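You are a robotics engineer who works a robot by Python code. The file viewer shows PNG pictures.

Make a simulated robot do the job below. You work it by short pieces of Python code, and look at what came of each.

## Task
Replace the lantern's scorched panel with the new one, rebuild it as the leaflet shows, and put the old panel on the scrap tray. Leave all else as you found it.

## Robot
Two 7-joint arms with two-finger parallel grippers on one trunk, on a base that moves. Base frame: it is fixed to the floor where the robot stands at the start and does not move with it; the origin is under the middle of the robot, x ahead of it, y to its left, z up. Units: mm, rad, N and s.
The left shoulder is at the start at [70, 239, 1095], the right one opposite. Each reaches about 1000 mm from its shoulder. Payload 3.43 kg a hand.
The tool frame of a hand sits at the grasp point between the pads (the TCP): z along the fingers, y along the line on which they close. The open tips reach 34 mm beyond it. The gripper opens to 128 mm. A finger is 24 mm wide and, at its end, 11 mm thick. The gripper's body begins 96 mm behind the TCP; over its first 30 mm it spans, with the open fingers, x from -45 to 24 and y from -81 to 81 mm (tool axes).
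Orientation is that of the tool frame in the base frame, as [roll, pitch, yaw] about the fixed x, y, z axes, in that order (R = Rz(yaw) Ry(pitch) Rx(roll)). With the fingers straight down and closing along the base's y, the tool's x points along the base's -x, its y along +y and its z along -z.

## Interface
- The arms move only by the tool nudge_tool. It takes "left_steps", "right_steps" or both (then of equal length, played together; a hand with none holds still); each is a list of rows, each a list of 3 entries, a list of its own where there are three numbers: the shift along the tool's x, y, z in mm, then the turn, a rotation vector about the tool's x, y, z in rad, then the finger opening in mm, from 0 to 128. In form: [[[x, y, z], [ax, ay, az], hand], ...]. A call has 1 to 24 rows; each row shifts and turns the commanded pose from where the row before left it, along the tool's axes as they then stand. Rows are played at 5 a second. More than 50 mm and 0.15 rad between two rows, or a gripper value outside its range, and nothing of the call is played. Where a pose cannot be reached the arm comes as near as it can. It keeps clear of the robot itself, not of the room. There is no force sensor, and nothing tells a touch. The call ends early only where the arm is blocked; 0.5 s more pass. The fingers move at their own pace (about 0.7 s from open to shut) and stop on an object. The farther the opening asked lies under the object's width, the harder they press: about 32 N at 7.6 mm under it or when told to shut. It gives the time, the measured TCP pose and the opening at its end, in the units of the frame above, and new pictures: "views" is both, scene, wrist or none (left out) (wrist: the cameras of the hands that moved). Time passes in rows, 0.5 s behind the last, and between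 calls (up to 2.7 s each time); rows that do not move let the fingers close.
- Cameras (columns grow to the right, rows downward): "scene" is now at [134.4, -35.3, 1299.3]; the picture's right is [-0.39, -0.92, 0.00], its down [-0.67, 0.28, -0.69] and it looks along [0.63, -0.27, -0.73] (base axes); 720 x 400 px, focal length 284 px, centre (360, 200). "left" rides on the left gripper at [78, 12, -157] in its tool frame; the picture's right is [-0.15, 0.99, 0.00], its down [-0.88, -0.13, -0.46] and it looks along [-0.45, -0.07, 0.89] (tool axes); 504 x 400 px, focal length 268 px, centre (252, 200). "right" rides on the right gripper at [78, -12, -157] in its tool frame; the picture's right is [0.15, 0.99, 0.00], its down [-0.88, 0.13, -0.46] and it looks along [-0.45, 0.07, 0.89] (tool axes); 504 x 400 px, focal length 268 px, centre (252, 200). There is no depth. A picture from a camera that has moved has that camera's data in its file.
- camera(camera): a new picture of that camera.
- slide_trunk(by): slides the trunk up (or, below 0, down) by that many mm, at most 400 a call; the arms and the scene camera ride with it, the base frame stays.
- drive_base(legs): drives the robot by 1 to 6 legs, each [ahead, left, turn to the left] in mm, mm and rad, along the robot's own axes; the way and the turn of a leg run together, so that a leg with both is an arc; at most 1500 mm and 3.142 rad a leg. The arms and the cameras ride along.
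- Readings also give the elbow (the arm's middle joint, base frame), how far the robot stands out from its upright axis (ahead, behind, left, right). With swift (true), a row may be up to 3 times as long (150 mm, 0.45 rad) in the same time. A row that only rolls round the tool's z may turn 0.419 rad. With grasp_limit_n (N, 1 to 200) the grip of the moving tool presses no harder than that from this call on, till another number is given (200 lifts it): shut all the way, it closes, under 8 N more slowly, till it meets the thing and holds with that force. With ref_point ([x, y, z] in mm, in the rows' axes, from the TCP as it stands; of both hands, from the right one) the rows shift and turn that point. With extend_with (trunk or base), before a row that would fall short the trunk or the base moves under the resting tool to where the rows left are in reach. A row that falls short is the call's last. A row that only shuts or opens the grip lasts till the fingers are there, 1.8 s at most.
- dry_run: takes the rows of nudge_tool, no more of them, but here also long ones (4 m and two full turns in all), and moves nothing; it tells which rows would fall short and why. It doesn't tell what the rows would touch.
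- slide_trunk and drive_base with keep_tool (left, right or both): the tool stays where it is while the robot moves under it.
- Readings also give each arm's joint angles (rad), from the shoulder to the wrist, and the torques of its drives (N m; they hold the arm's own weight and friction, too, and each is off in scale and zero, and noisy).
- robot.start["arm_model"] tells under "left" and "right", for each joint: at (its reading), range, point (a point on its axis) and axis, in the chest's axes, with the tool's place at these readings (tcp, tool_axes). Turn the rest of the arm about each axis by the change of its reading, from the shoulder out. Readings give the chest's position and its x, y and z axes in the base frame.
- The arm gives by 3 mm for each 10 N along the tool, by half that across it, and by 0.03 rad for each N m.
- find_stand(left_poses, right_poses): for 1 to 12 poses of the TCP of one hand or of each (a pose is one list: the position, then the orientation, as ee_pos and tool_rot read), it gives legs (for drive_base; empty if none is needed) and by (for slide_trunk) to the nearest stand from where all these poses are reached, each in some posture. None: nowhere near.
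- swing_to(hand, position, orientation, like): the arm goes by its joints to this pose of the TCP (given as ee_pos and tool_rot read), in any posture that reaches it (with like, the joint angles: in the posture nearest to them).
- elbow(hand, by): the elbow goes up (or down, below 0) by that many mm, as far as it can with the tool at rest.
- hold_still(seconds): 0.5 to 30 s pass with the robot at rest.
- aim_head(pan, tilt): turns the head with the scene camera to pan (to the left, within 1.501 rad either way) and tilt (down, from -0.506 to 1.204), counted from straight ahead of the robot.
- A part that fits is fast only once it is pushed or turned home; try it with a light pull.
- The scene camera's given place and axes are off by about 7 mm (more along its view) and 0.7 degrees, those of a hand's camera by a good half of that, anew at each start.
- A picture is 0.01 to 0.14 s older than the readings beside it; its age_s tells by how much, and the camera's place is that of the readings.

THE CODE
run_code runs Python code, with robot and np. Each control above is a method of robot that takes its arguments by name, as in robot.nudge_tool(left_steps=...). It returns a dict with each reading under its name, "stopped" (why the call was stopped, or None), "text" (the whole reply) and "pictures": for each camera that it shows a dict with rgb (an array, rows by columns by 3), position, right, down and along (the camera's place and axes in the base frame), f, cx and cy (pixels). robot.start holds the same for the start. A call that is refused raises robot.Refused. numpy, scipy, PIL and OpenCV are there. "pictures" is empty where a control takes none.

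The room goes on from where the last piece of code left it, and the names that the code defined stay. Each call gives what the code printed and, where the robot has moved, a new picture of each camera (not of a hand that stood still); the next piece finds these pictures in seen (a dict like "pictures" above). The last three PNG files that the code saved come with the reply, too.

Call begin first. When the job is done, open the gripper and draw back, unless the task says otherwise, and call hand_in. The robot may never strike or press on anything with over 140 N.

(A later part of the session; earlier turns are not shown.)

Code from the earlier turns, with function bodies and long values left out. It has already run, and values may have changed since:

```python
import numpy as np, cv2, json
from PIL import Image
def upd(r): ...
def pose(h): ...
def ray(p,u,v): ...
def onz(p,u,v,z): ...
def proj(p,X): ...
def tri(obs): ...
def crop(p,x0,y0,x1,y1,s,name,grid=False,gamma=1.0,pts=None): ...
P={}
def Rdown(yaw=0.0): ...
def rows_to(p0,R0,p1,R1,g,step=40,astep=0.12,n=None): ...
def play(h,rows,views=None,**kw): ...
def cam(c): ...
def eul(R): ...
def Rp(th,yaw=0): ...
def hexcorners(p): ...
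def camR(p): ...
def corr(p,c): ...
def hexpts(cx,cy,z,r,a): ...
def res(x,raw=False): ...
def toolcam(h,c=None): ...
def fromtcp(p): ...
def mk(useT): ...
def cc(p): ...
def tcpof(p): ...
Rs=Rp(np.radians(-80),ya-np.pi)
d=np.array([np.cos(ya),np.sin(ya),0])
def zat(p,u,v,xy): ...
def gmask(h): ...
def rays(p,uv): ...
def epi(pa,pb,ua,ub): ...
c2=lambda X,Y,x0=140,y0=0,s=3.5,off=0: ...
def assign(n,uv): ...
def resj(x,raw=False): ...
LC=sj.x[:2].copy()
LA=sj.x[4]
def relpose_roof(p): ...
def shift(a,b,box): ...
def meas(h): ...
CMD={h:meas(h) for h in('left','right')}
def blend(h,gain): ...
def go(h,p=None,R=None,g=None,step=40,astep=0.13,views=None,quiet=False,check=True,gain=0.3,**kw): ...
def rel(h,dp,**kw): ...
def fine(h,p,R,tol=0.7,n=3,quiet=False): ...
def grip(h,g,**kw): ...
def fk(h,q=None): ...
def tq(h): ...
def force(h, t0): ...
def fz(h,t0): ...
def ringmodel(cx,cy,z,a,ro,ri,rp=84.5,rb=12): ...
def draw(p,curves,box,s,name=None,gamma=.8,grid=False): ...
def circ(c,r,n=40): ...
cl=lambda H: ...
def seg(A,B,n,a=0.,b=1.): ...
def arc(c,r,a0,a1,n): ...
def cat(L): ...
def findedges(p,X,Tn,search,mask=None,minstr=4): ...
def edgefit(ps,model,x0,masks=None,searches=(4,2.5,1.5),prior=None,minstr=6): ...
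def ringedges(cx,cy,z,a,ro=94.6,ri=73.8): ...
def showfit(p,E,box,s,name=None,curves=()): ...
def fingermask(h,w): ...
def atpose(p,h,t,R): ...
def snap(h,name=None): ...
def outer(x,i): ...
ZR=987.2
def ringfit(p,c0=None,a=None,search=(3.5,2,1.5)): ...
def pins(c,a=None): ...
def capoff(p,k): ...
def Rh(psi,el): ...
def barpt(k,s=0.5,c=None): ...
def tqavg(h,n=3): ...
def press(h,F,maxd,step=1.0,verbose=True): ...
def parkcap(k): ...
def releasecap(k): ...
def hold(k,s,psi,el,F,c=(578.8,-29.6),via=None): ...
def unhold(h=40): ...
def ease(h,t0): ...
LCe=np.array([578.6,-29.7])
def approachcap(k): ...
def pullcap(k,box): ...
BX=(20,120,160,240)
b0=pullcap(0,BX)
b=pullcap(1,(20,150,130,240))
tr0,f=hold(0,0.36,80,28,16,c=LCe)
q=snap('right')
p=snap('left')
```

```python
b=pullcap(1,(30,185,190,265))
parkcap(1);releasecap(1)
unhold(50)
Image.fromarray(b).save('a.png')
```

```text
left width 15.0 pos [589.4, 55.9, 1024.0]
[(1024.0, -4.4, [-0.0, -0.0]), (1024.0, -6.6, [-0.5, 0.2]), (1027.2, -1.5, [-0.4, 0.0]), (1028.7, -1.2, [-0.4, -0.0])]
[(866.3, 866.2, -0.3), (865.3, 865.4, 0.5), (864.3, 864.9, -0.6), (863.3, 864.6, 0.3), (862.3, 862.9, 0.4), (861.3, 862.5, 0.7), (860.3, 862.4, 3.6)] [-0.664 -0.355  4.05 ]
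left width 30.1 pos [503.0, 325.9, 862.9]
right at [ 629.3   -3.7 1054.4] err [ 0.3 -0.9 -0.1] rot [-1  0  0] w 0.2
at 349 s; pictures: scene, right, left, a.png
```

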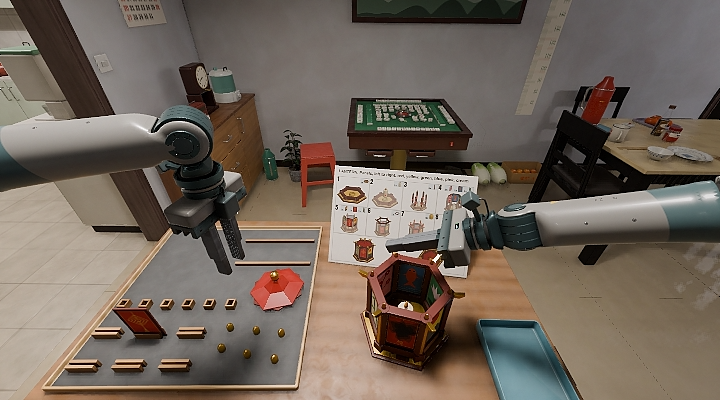

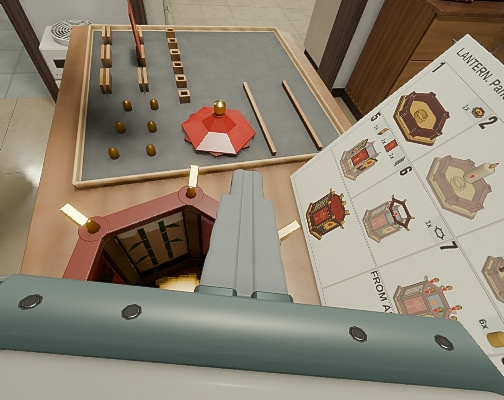

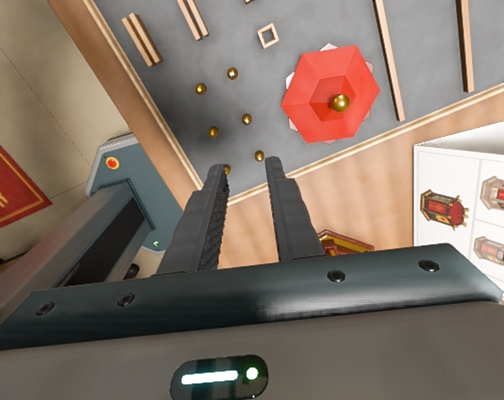

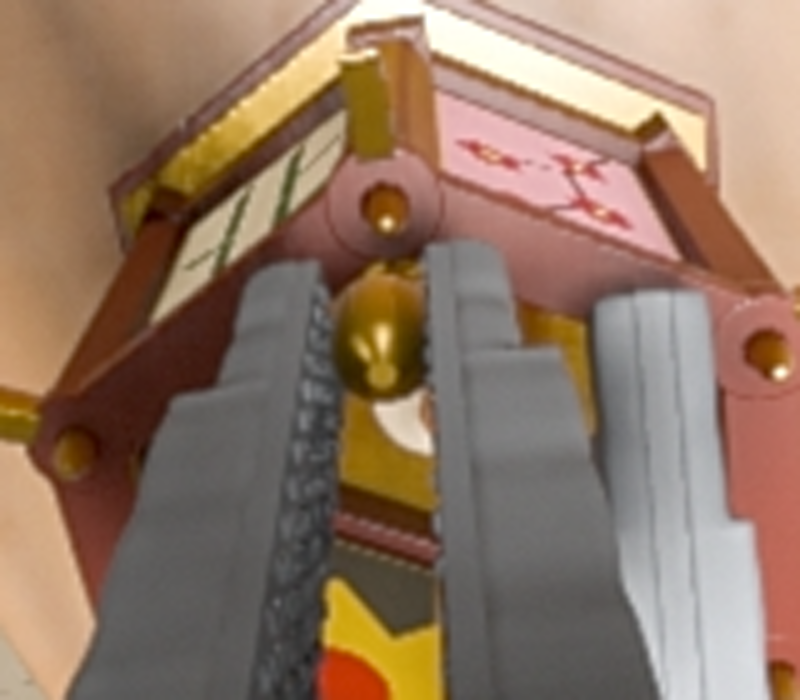

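```python
go('right',CMD['right'][0]+[0,0,20],quiet=True)
go('right',np.r_[LC,1070]-d*200,Rs,g=128)
go('right',np.r_[LC,975]-d*195,Rs)
RR=Rdown(LA-np.pi/2)
go('left',[540,-40,1120],RR,g=128)
p=snap('left','l8');x,e,E=edgefit(p,lambda x,i:ringedges(x[0],x[1],ZR,x[2],94.4,74.0),[*LCe,LA],fingermask('left',128),searches=(3,2,1.5));print(x,e,E[0][2].sum())
showfit(p,E[0],(160,20,400,230),5,'a.png',[circ(c,11.5) for c in pins(x,x[2])])
q=snap('right','r12');crop(q,150,40,360,270,5,'b.png',gamma=.65,grid=True);
```

```text
right at [ 480.  -203.6 1068.6] err [ 0.6 -0.9 -1.4] rot [ 1 -3  2] w 128.2
right at [ 481.3 -198.4  974.2] err [-0.6  0.  -0.8] rot [ 2 -4  4] w 128.2
left at [ 542.3  -42.5 1118.8] err [ 2.3 -2.5 -1.2] rot [3 3 0] w 128.2
[578.701 -29.286  -0.121] 0.3982668078313806 214
at 357 s; pictures: scene, right, left, a.png, b.png
```

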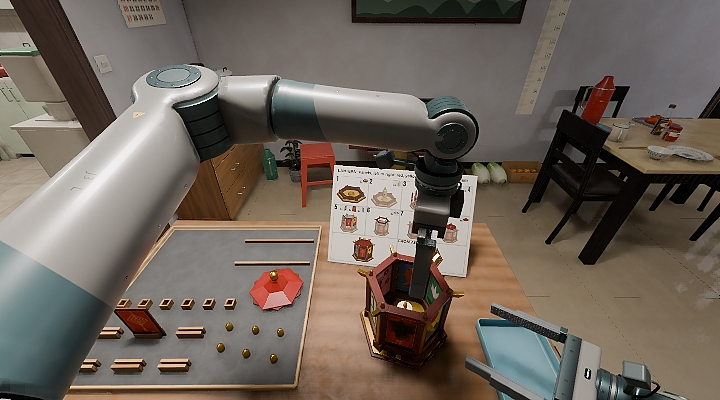

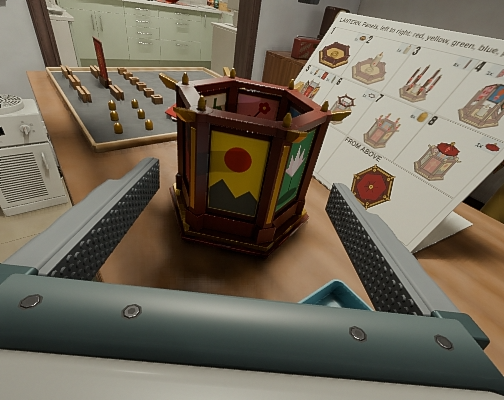

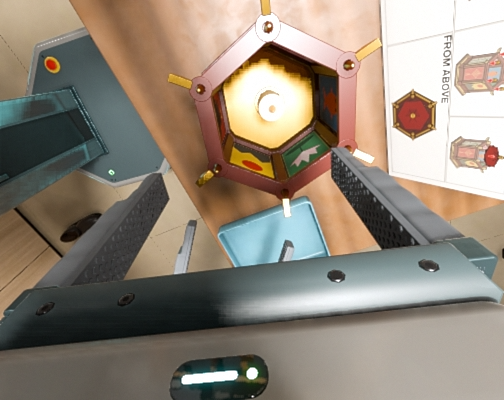

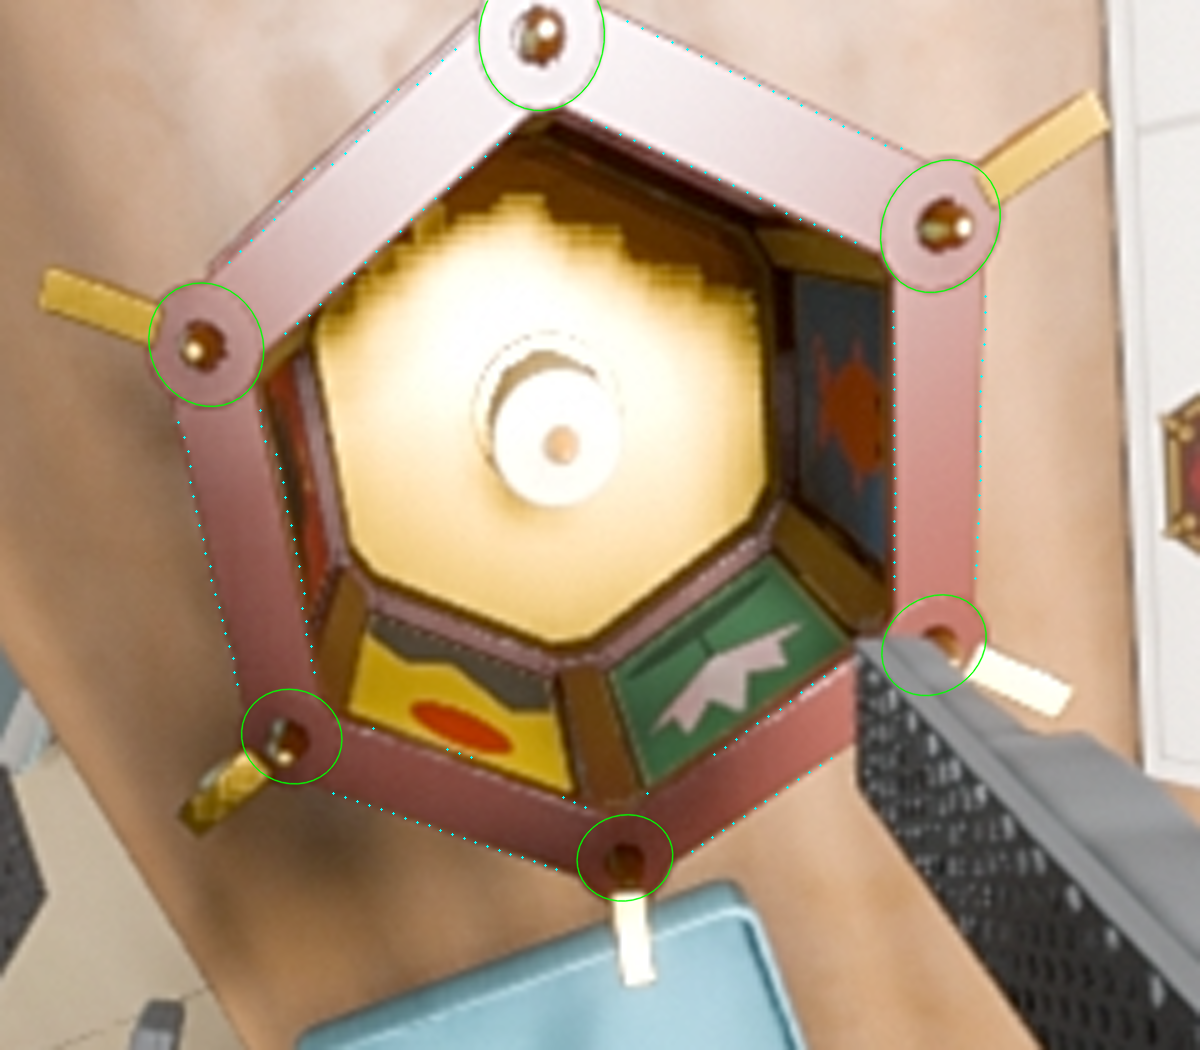

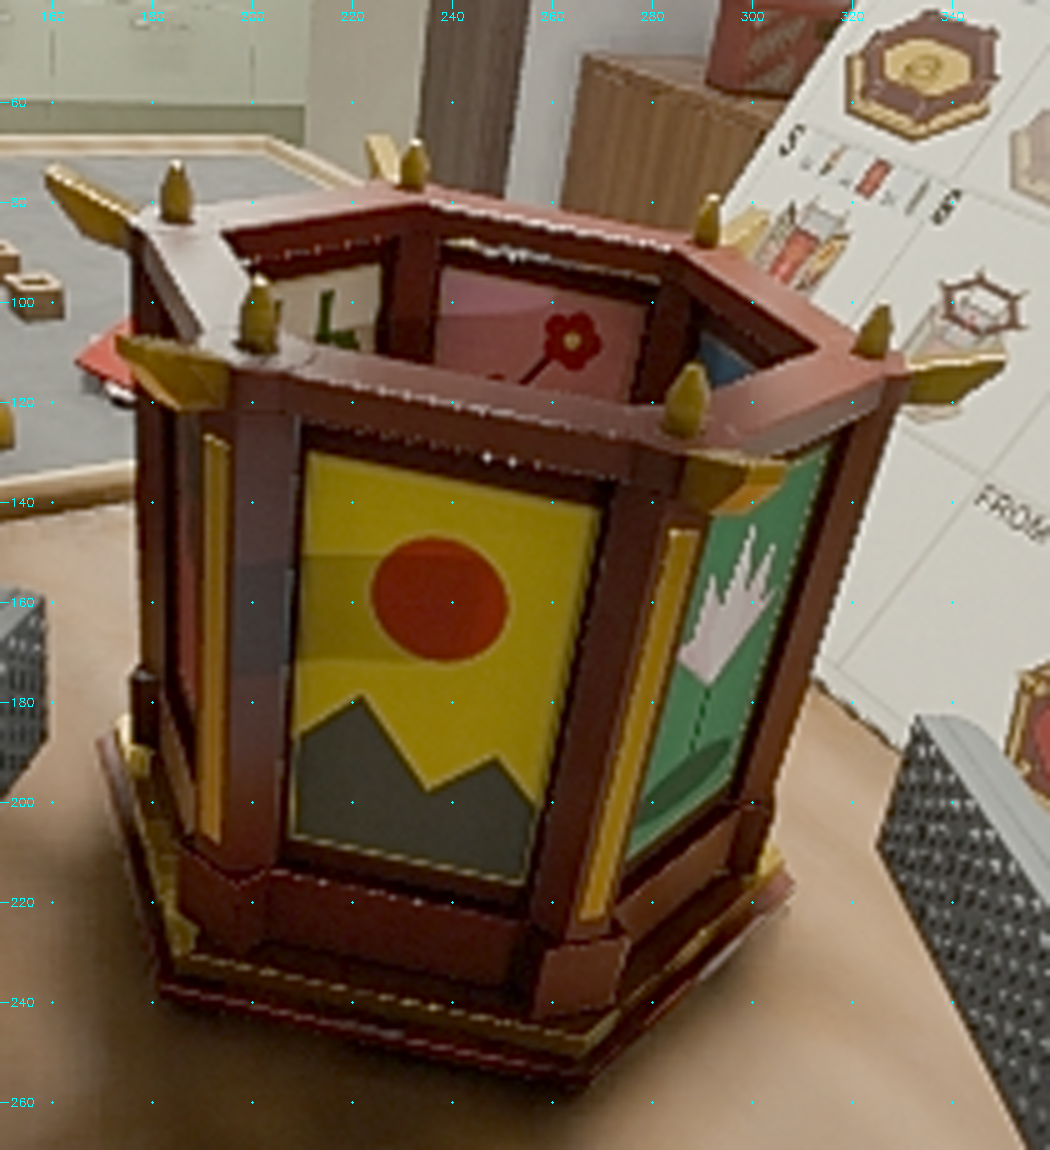

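```python
LCe=np.array([578.9,-29.4]);LA=-0.122
RR=Rdown(LA-np.pi/2)
B=barpt(2,0.5,LCe)
go('left',[*B[:2],1060],RR,g=36,gain=.7)
go('left',[*B[:2],1014],RR,step=10,gain=.7)
def baroff(p):
    x,e,E=ringfit(p,LCe);o=p['R'].T@(barpt(2,0.5,x)-p['tcp']);print('ring',x.round(2),round(e,2),E[0][2].sum(),'bar in tool',o.round(2));return o,x,E
fine('left',[*B[:2],1014],RR)
p=snap('left');o,x,E=baroff(p)
q0=snap('right')
Image.fromarray(np.hstack([showfit(p,E[0],(190,60,450,260),4),crop(q0,145,40,245,140,8,None,gamma=.7)])).save('a.png')
```

```text
left at [ 507.6  -22.3 1057.3] err [ 1.1 -1.8 -2.7] rot [ 4 -1 -2] w 35.9
left at [ 505.8  -20.3 1015.2] err [-0.7  0.2  1.2] rot [-3  2  7] w 35.9
left fine 2 [ 505.9  -21.  1014. ] err [-0.6 -0.4 -0. ] [ 0 -5 -3]
ring [577.58 -29.31] 0.28 192 bar in tool [ 0.43 -0.9  26.78]
at 361 s; pictures: scene, left, a.png
```

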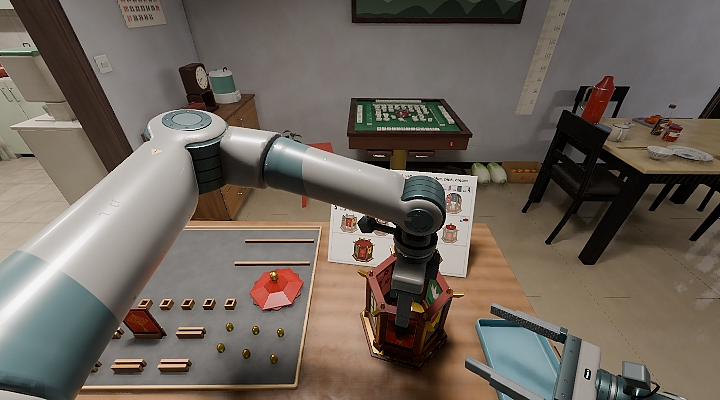

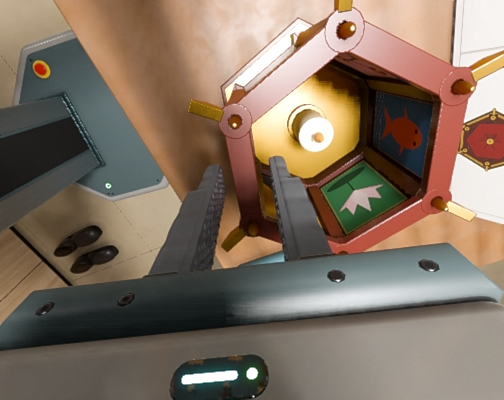

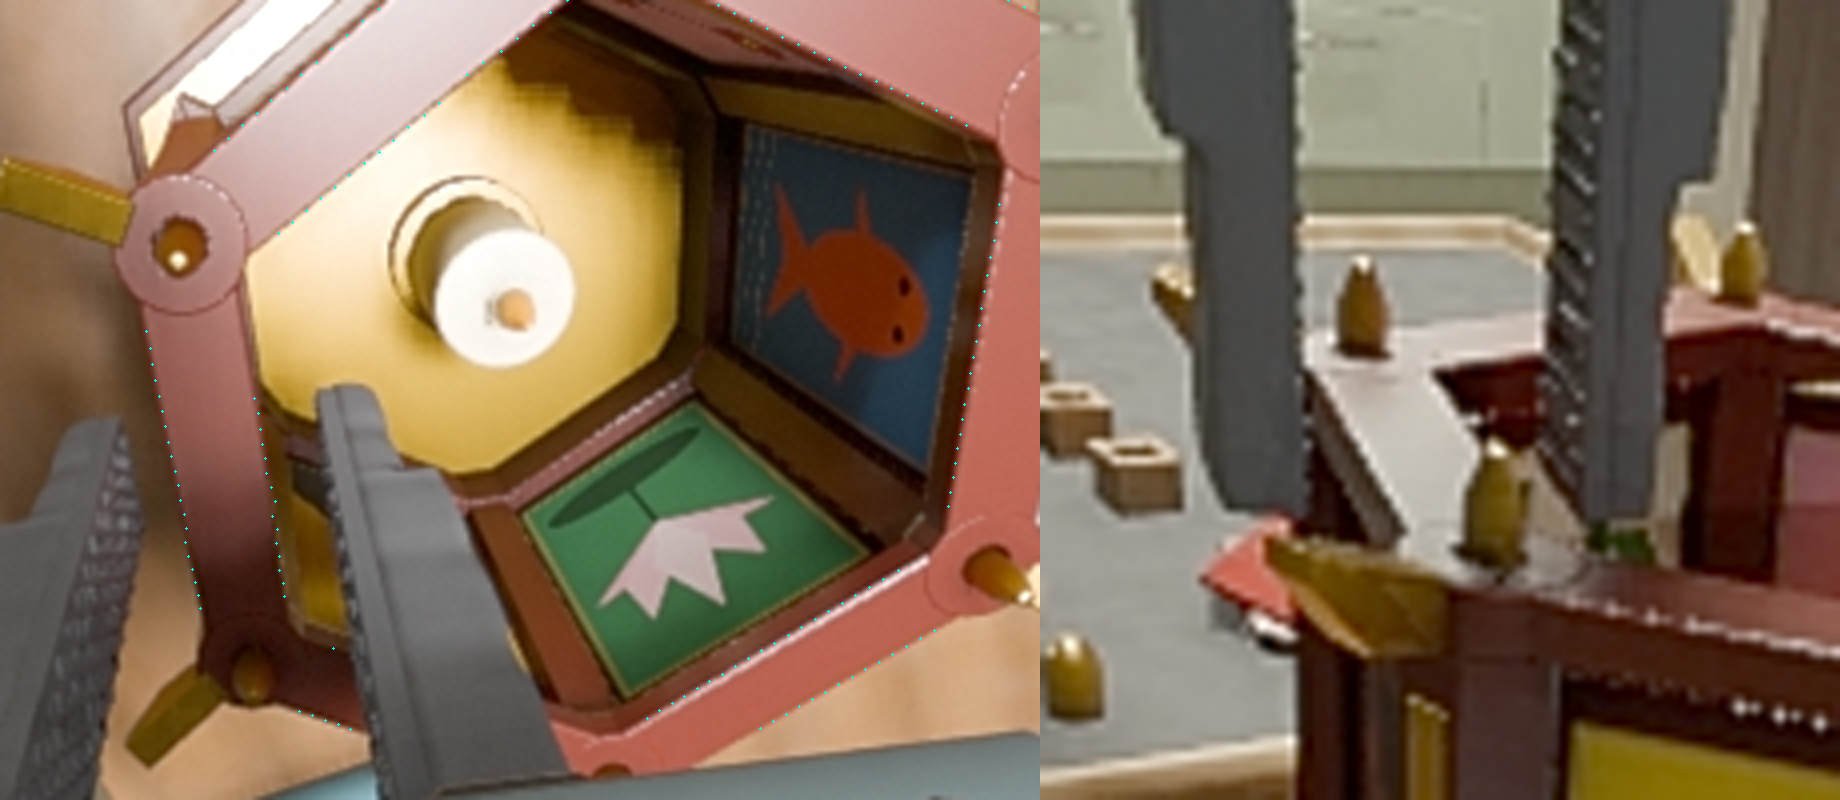

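```python
for i in range(3):
    if abs(o[1]-0.1)<0.4:break
    rel('left',p['R']@[0,o[1]-0.1,0],quiet=True);p=snap('left');o,x,E=baroff(p)
t0=tqavg('left',2);q0=snap('right')
grip('left',0,grasp_limit_n=32)
RG=meas('left');p=snap('left','l_ringg');o,x,E=baroff(p);print(force('left',t0))
LB=(205,135,300,235)
for i in range(6):
    rel('left',[0,0,1.0],quiet=True);q=snap('right');sh=shift(q0,q,LB)[0]
    f=force('left',t0);print(pose('left')[0],f.round(1),sh.round(1))
    if np.abs(sh).max()>0.9:break
Image.fromarray(np.hstack([crop(q0,145,40,355,260,4,None,gamma=.7),crop(q,145,40,355,260,4,None,gamma=.7)])).save('a.png')
```

```text
ring [578.38 -28.5 ] 0.55 194 bar in tool [ 0.21  0.1  26.02]
left width 17.1 pos [506.1, -19.0, 1014.0]
ring [578.54 -28.72] 0.27 174 bar in tool [ 0.34  0.71 27.19]
[ 0.213  0.235 -0.206]
[ 504.8  -19.9 1014.2] [ 0.2  0.3 -1.8] [-0. -0.]
[ 504.8  -19.9 1014.4] [-0.1  0.4 -1. ] [-0.1  0.1]
[ 505.4  -20.1 1016. ] [ 0.4 -0.4 -2. ] [-0.1  0. ]
[ 504.5  -20.8 1018.1] [ 0.6 -0.5 -2.7] [-0. -0.]
[ 507.7  -20.1 1017.3] [ 0.  -0.2 -2.1] [-0.  0.]
[ 505.5  -19.4 1020.3] [ 0.4 -0.2 -3. ] [-0. -0.]
at 366 s; pictures: scene, left, a.png
```

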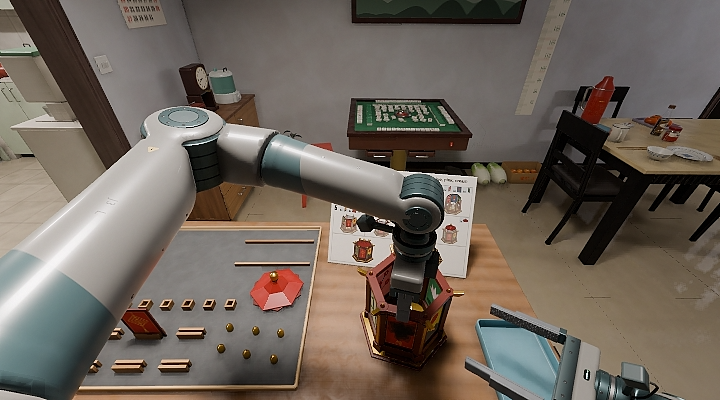

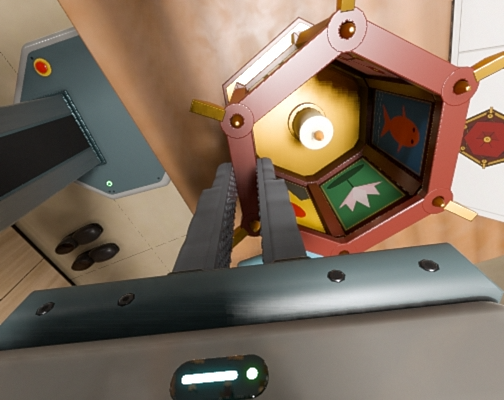

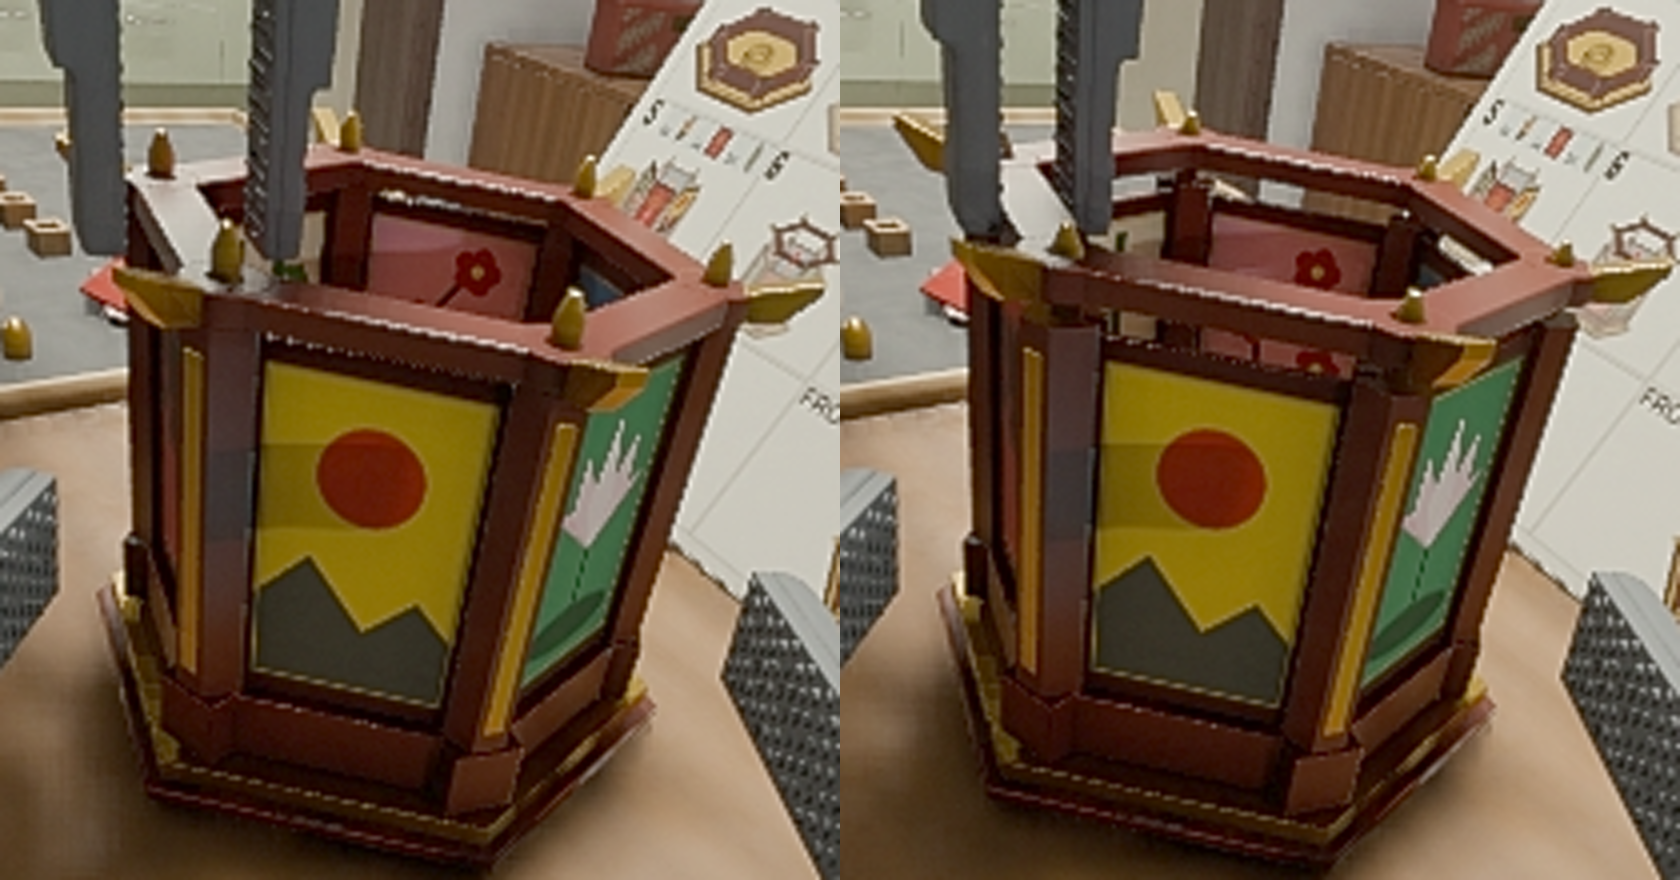

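```python
for i in range(6):
    rel('left',[0,0,3.0],step=1.5,quiet=True);q=snap('right');sh=shift(q0,q,LB)[0]
    f=force('left',t0);print(pose('left')[0],f.round(1),sh.round(1))
    if np.abs(sh).max()>0.9:raise RuntimeError('moves')
P['l_ringh']=snap('left');q1=snap('right','r_ringh')
rel('left',[0,0,30],step=10)
p=snap('left','l_ringhh');q=snap('right','r13')
Image.fromarray(np.hstack([crop(q1,145,0,365,180,4,None,gamma=.7),crop(q,145,0,365,180,4,None,gamma=.7)])).save('a.png')
crop(P['l_ringh'],180,0,504,270,4,'b.png',gamma=.8);
```

```text
[ 505.5  -20.  1021.7] [-0.  -0.3 -2.8] [0. 0.]
[ 504.7  -19.  1025.6] [ 0.1  0.2 -2.7] [-0.  -0.1]
[ 504.9  -19.6 1029. ] [ 0.1 -0.2 -1.6] [-0. -0.]
[ 505.2  -19.7 1032. ] [ 0.3 -0.1 -2.5] [ 0. -0.]
[ 505.7  -20.7 1034.6] [ 0.1  0.  -2.7] [-0. -0.]
[ 504.9  -19.  1036.7] [ 0.  -0.4 -2.2] [ 0. -0.]
left at [ 504.9  -20.2 1068.5] err [0.  0.7 0.5] rot [-7  2  1] w 17.1
at 371 s; pictures: scene, left, a.png, b.png
```

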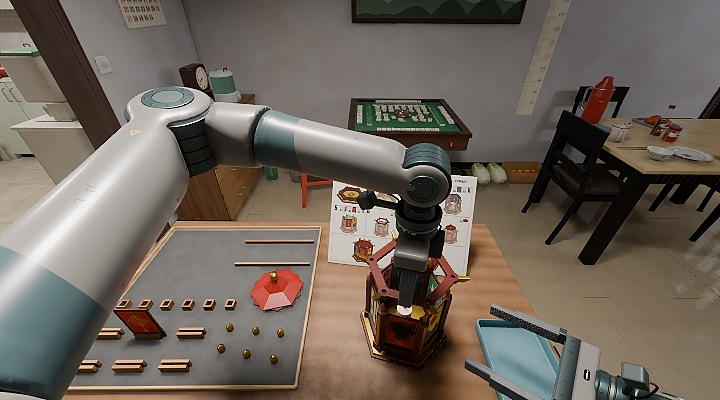

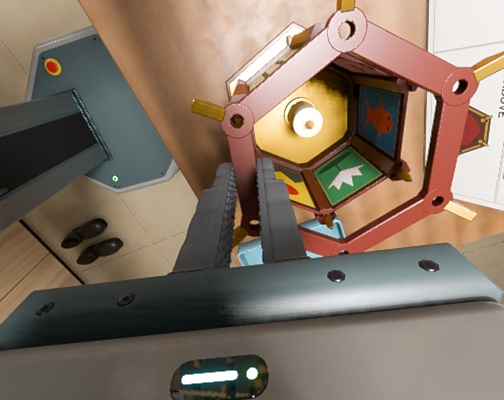

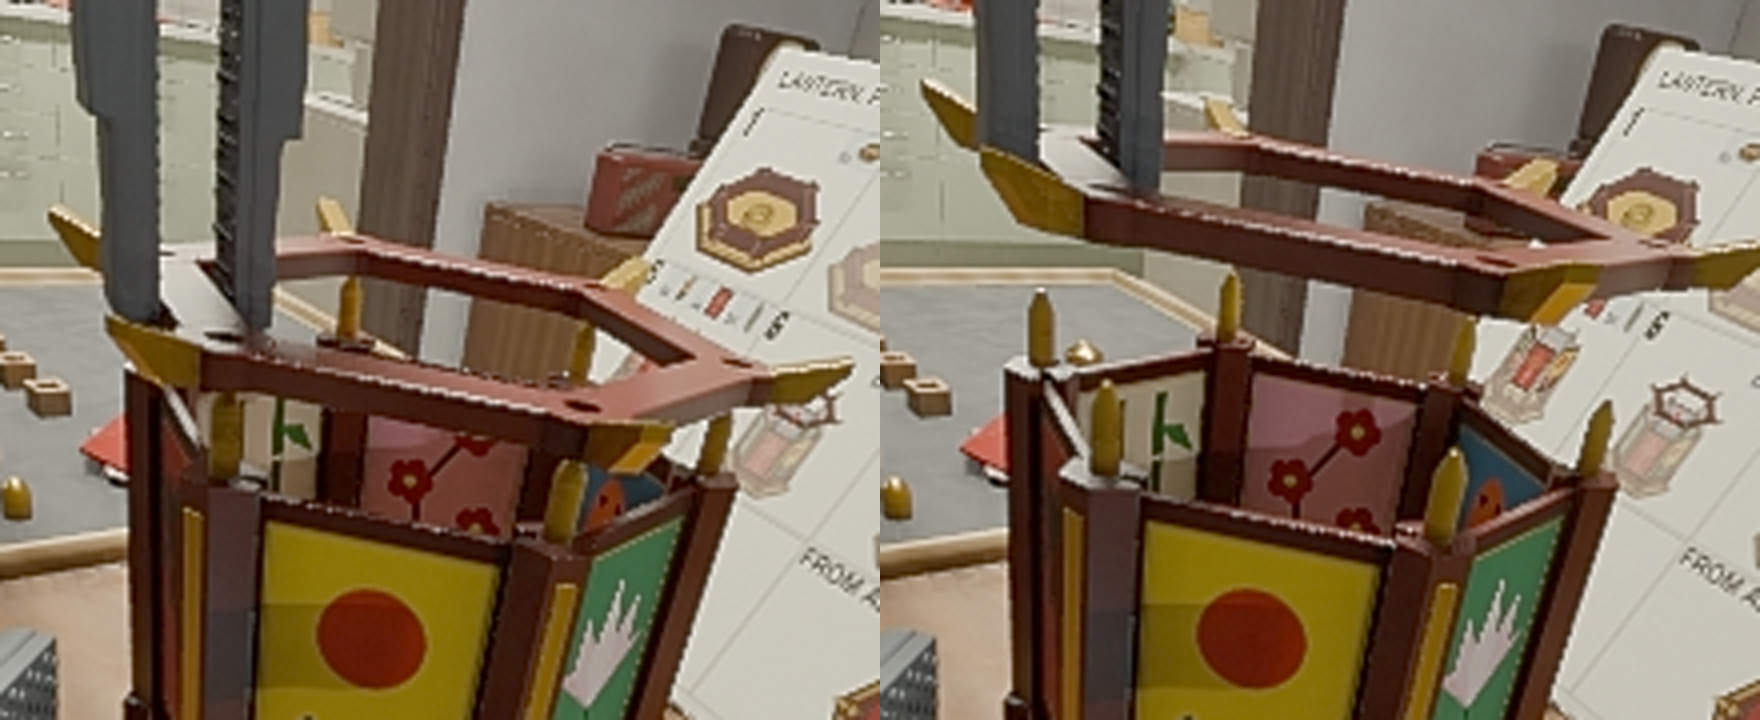

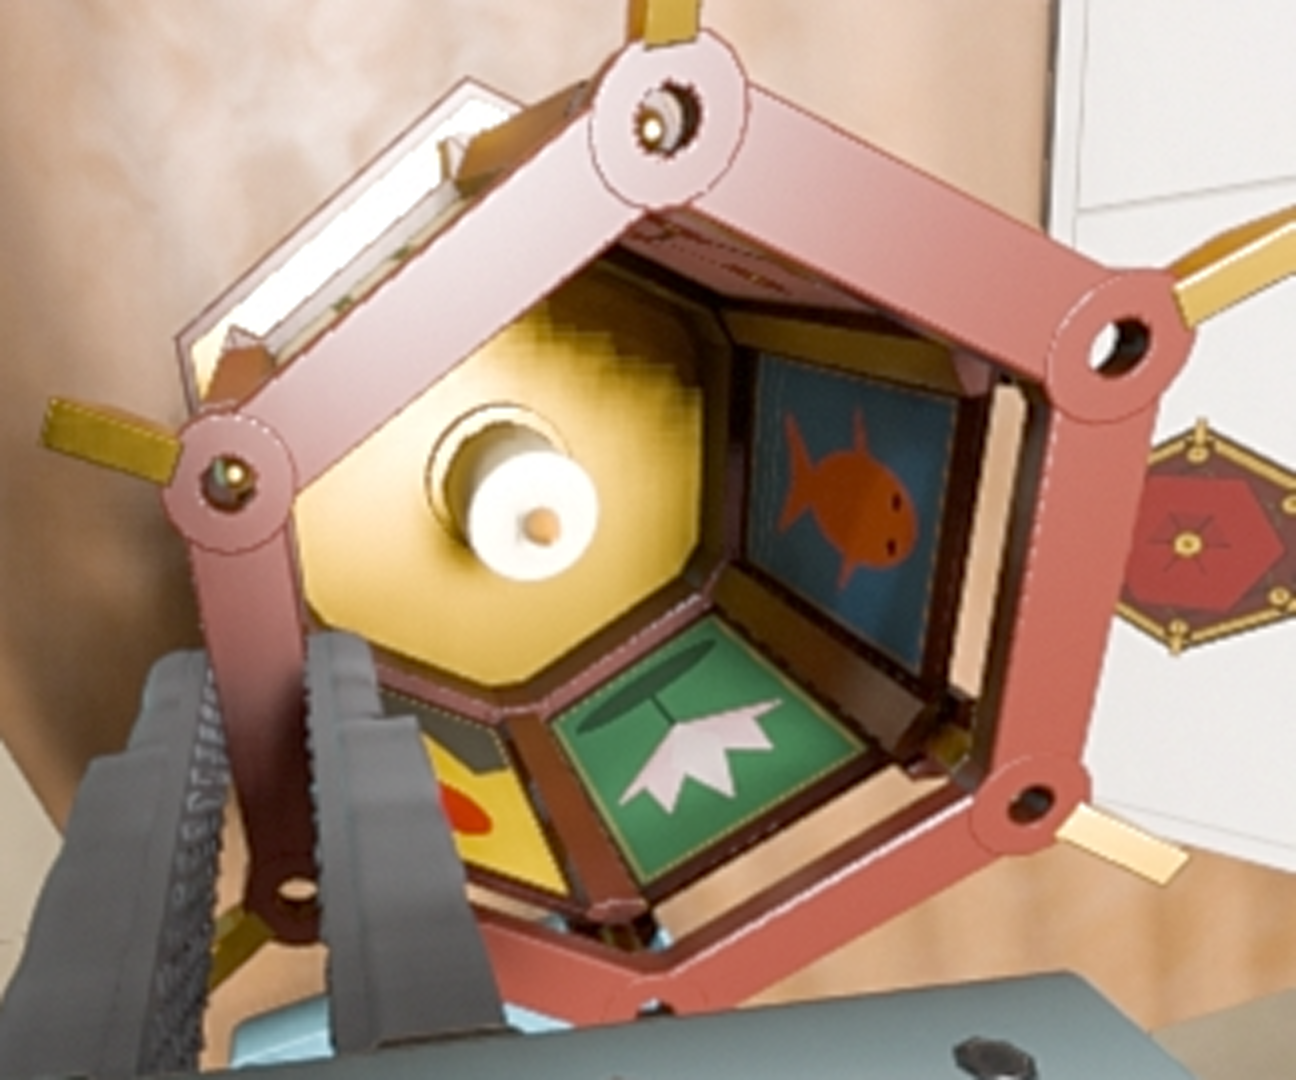

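```python
pl=P['l2']
for nm,uv,z in (('farleft',(456,192),827),('sock6',(450,51),845),('sock3',(355,81),845),('rail1L',(329,162),838),('rail2L',(335,201),838),('farright',(246,247),827)): print(nm,onz(pl,*uv,z))
print('rail1L',tri([(P['l2'],328.5,161),(P['l5'],397,181)]))
RC=np.array([725,640.])
RPK=np.r_[RC-73*np.array([np.cos(LA),np.sin(LA)]),1100]
go('left',[506,-20,1100],RR,step=20)
print(robot.dry_run(left_steps=rows_to(*CMD['left'],RPK,RR,0)+rows_to(RPK,RR,RPK-[0,0,245],RR,0,n=3))['text'])
```

```text
farleft [818.802 780.803 827.   ]
sock6 [516.401 697.013 845.   ]
sock3 [542.35  531.243 845.   ]
rail1L [698.044 483.956 838.   ]
rail2L [796.266 497.133 838.   ]
farright [906.533 270.788 827.   ]
rail1L (array([693.742, 482.082, 841.75 ]), [array([ 0.1, -0.2]), array([-0.1,  0.3])])
left at [ 506.9  -19.2 1100.4] err [0.9 0.8 0.4] rot [-4  4  8] w 17.1
every row is in reach
at 372 s; pictures: scene, left
```

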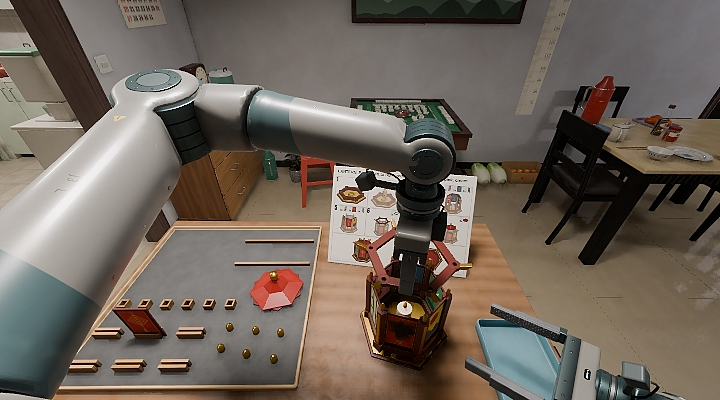

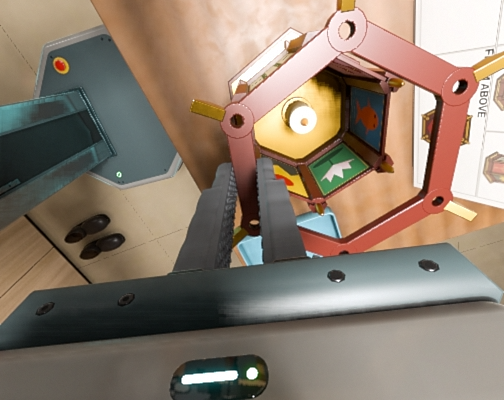

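```python
RC=np.array([700,628.])
RPK=RC-73*np.array([np.cos(LA),np.sin(LA)])
go('left',[*RPK,1100],RR,step=30)
go('left',[*RPK,900],RR,step=25,gain=.7)
p=snap('left');crop(p,0,0,504,300,2.5,'a.png')
go('left',[*RPK,868],RR,step=8,gain=.7)
t0,f=press('left',3,12)
p=snap('left','l_ringpark');print(shift(P['l_ringg'],p,(435,65,480,105)),shift(P['l_ringg'],p,(220,100,255,140)))
```

```text
left at [ 625.9  640.6 1094.8] err [-1.6  3.7 -5.2] rot [-6  6  2] w 17.1
left at [626.8 638.5 897.3] err [-0.7  1.6 -2.7] rot [-4  5 -2] w 17.1
left at [628.5 635.3 868. ] err [ 0.9 -1.6  0. ] rot [-4  5 -2] w 17.1
[(867.0, 867.5, 1.2), (866.0, 866.5, 0.1), (865.0, 864.3, 0.6), (864.0, 864.1, 0.9), (863.0, 863.5, 1.1), (862.0, 862.3, 2.8), (861.0, 862.2, 3.2)] [-0.041  0.408  3.205]
(array([0.096, 1.742]), 0.6886168796417218) (array([-1.327,  0.181]), 0.6860538004544776)
at 386 s; pictures: scene, left, a.png
```

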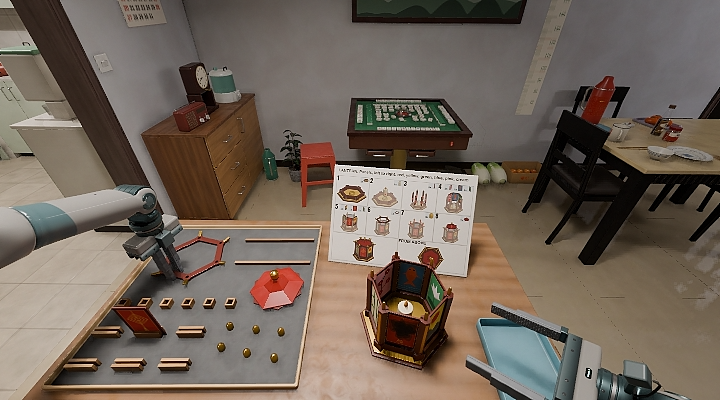

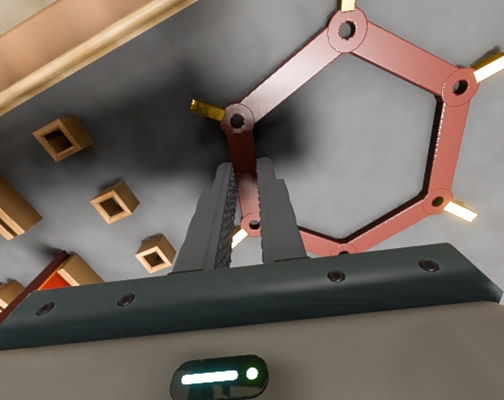

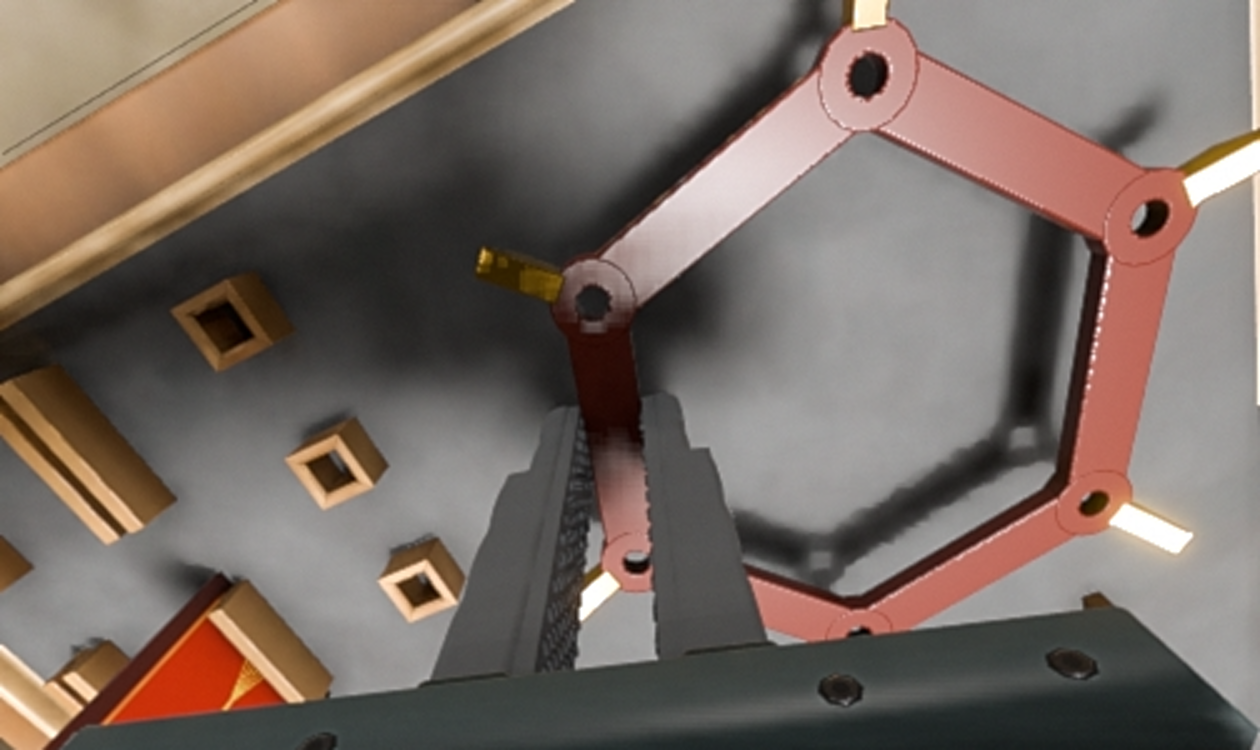

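```python
rel('left',[0,0,1.0],quiet=True)
RINGPARK=meas('left');print(RINGPARK[0])
grip('left',36)
P['l_ringpark2']=snap('left')
rel('left',[0,0,30],step=10,quiet=True)
go('left',[*RPK,1080],RR,step=30)
go('left',[480,590,1050],RR,g=100,gain=.7)
p1=snap('left','lp1')
go('left',[450,590,1040],Rdown(0.147),gain=.7)
p2=snap('left','lp2')
crop(p1,130,40,400,260,5,'a.png',grid=True,gamma=.8);crop(p2,130,40,400,260,5,'b.png',grid=True,gamma=.8);
```

```text
[627.923 636.198 862.082]
left width 36.2 pos [627.2, 637.4, 862.0]
left at [ 625.   636.  1079.5] err [-2.6 -0.9 -0.5] rot [ 4 -3  7] w 36.2
left at [ 478.8  589.2 1051.2] err [-1.2 -0.8  1.2] rot [-1  2 -2] w 100.2
left at [ 450.5  589.3 1040.6] err [ 0.5 -0.7  0.6] rot [ 2  3 -3] w 100.2
at 396 s; pictures: scene, left, a.png, b.png
```

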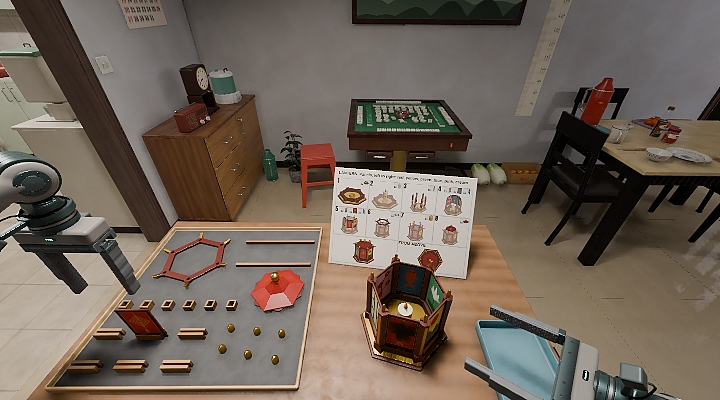

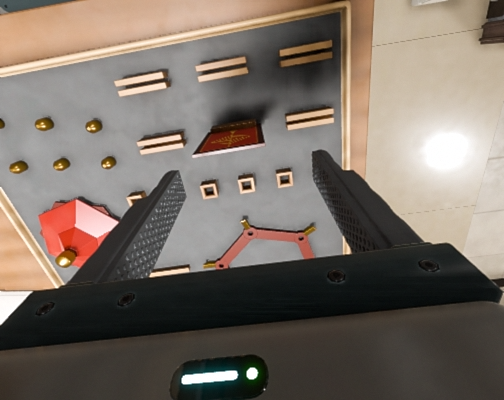

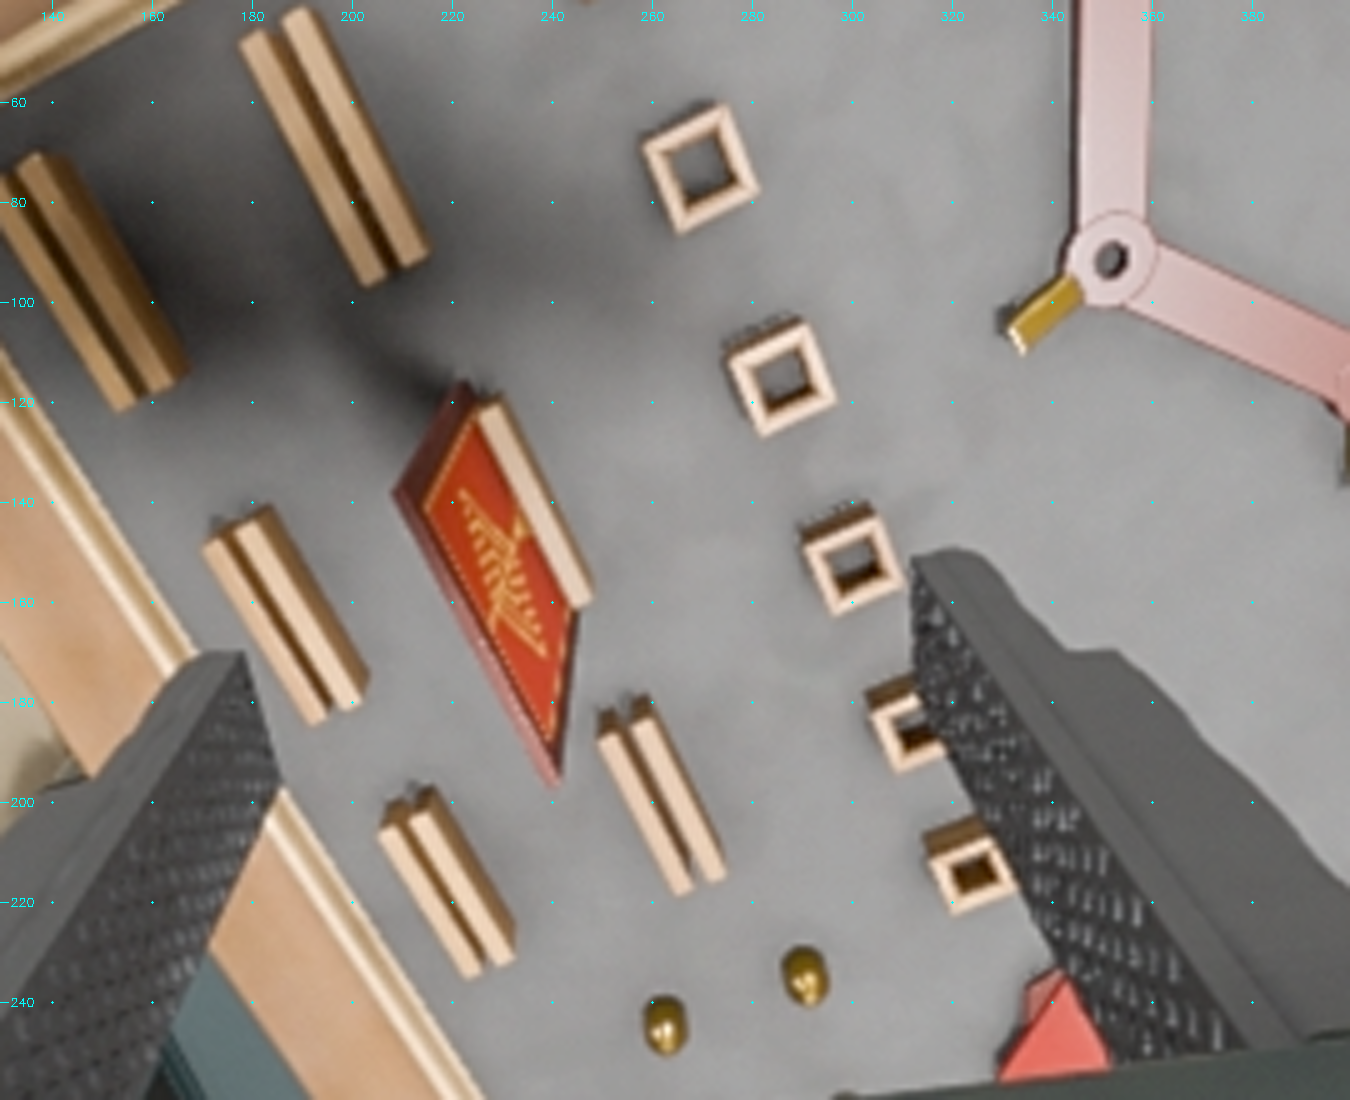

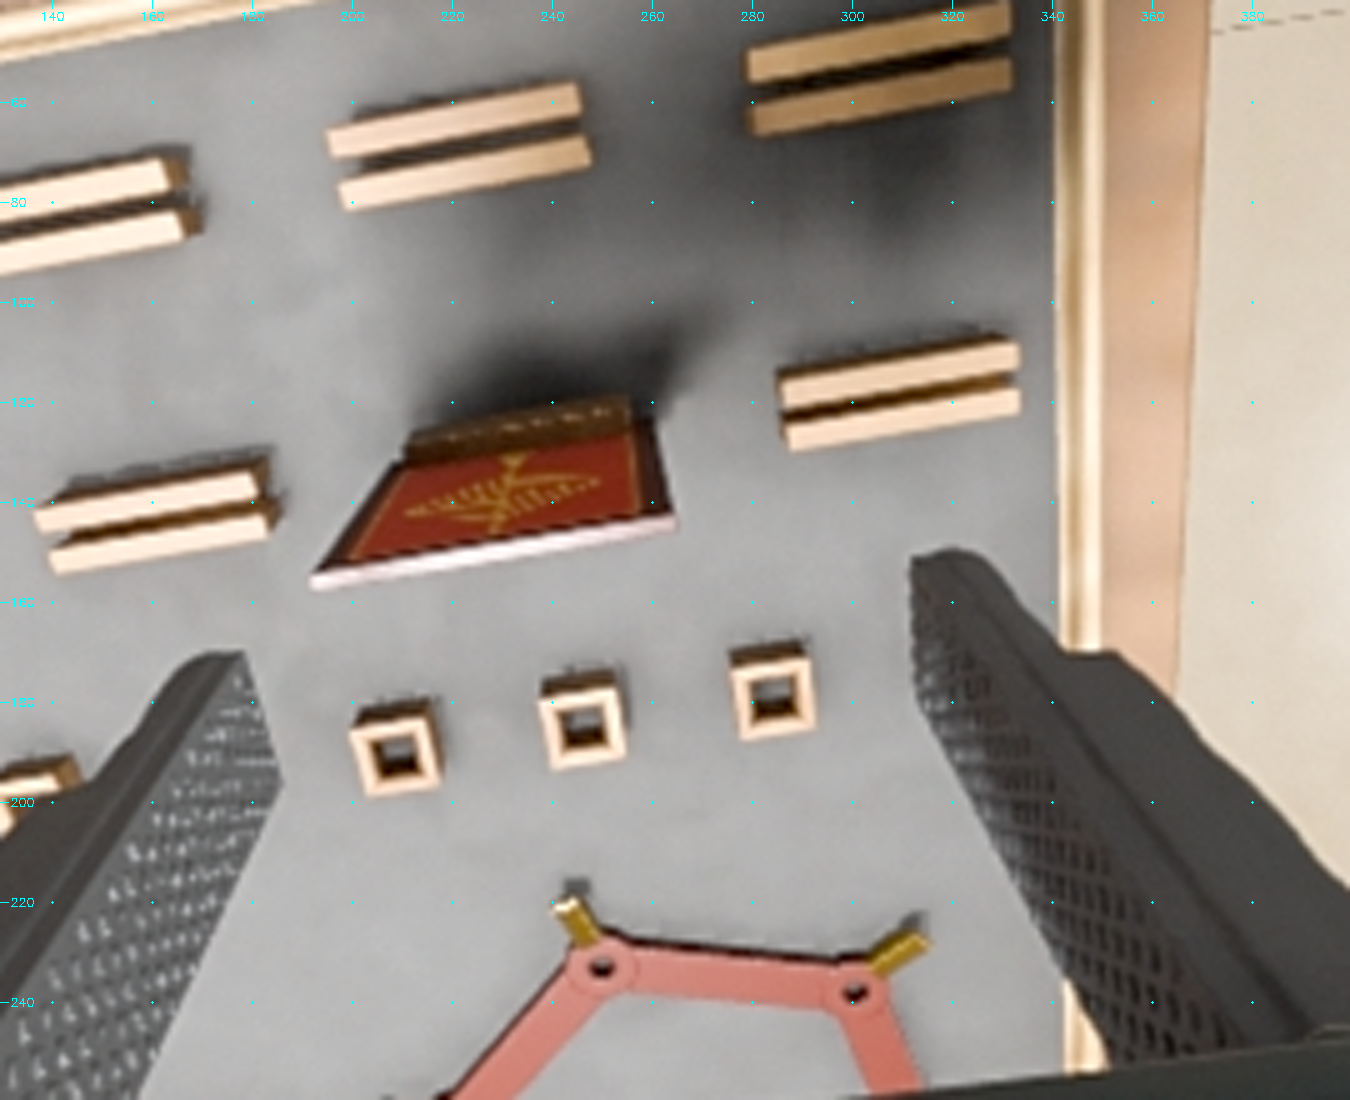

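```python
A1,e1=tri([(p1,209.3,137.5),(p2,264.7,143.5)]);A2,e2=tri([(p1,240.3,196),(p2,191.8,155.8)])
print(A1,e1,A2,e2,np.linalg.norm(A1-A2),np.arctan2(*(A1-A2)[1::-1])-np.pi/2)
NEWTOP=(A1+A2)/2
# empty holder next to the caps: slot ends (top)
H1,e1=tri([(p1,254.5,185),(p2,182.3,140)]);H2,e2=tri([(p1,270,217),(p2,138.3,147.5)]);print(H1,e1,H2,e2)
go('left',[470,500,1100],Rdown(0.0),quiet=True)
go('left',[520,100,1100],RR,quiet=True)
go('left',[506,-80,1075],RR,gain=.7)
pa=snap('left','lq1')
go('left',[570,-20,1075],Rdown(LA),gain=.7)
pb=snap('left','lq2')
crop(pa,170,0,430,220,5,'a.png',grid=True,gamma=.7);crop(pb,140,20,360,240,6,'b.png',grid=True,gamma=.7);
```

```text
[444.424 607.438 940.033] [array([0.3, 0.3]), array([ 0.4, -0.2])] [456.115 535.204 940.872] [array([0.5, 0.7]), array([ 0.8, -0.5])] 73.17880562326533 0.16045636915189654
[465.08  503.394 847.152] [array([0.1, 0.1]), array([ 0.1, -0.1])] [474.416 444.29  849.089] [array([0.1, 0.1]), array([ 0.1, -0.1])]
left at [ 507.6  -79.8 1075.8] err [1.6 0.2 0.8] rot [4 0 1] w 100.2
left at [ 569.8  -20.5 1076. ] err [-0.2 -0.5  1. ] rot [-3  1  1] w 100.2
at 406 s; pictures: scene, left, a.png, b.png
```

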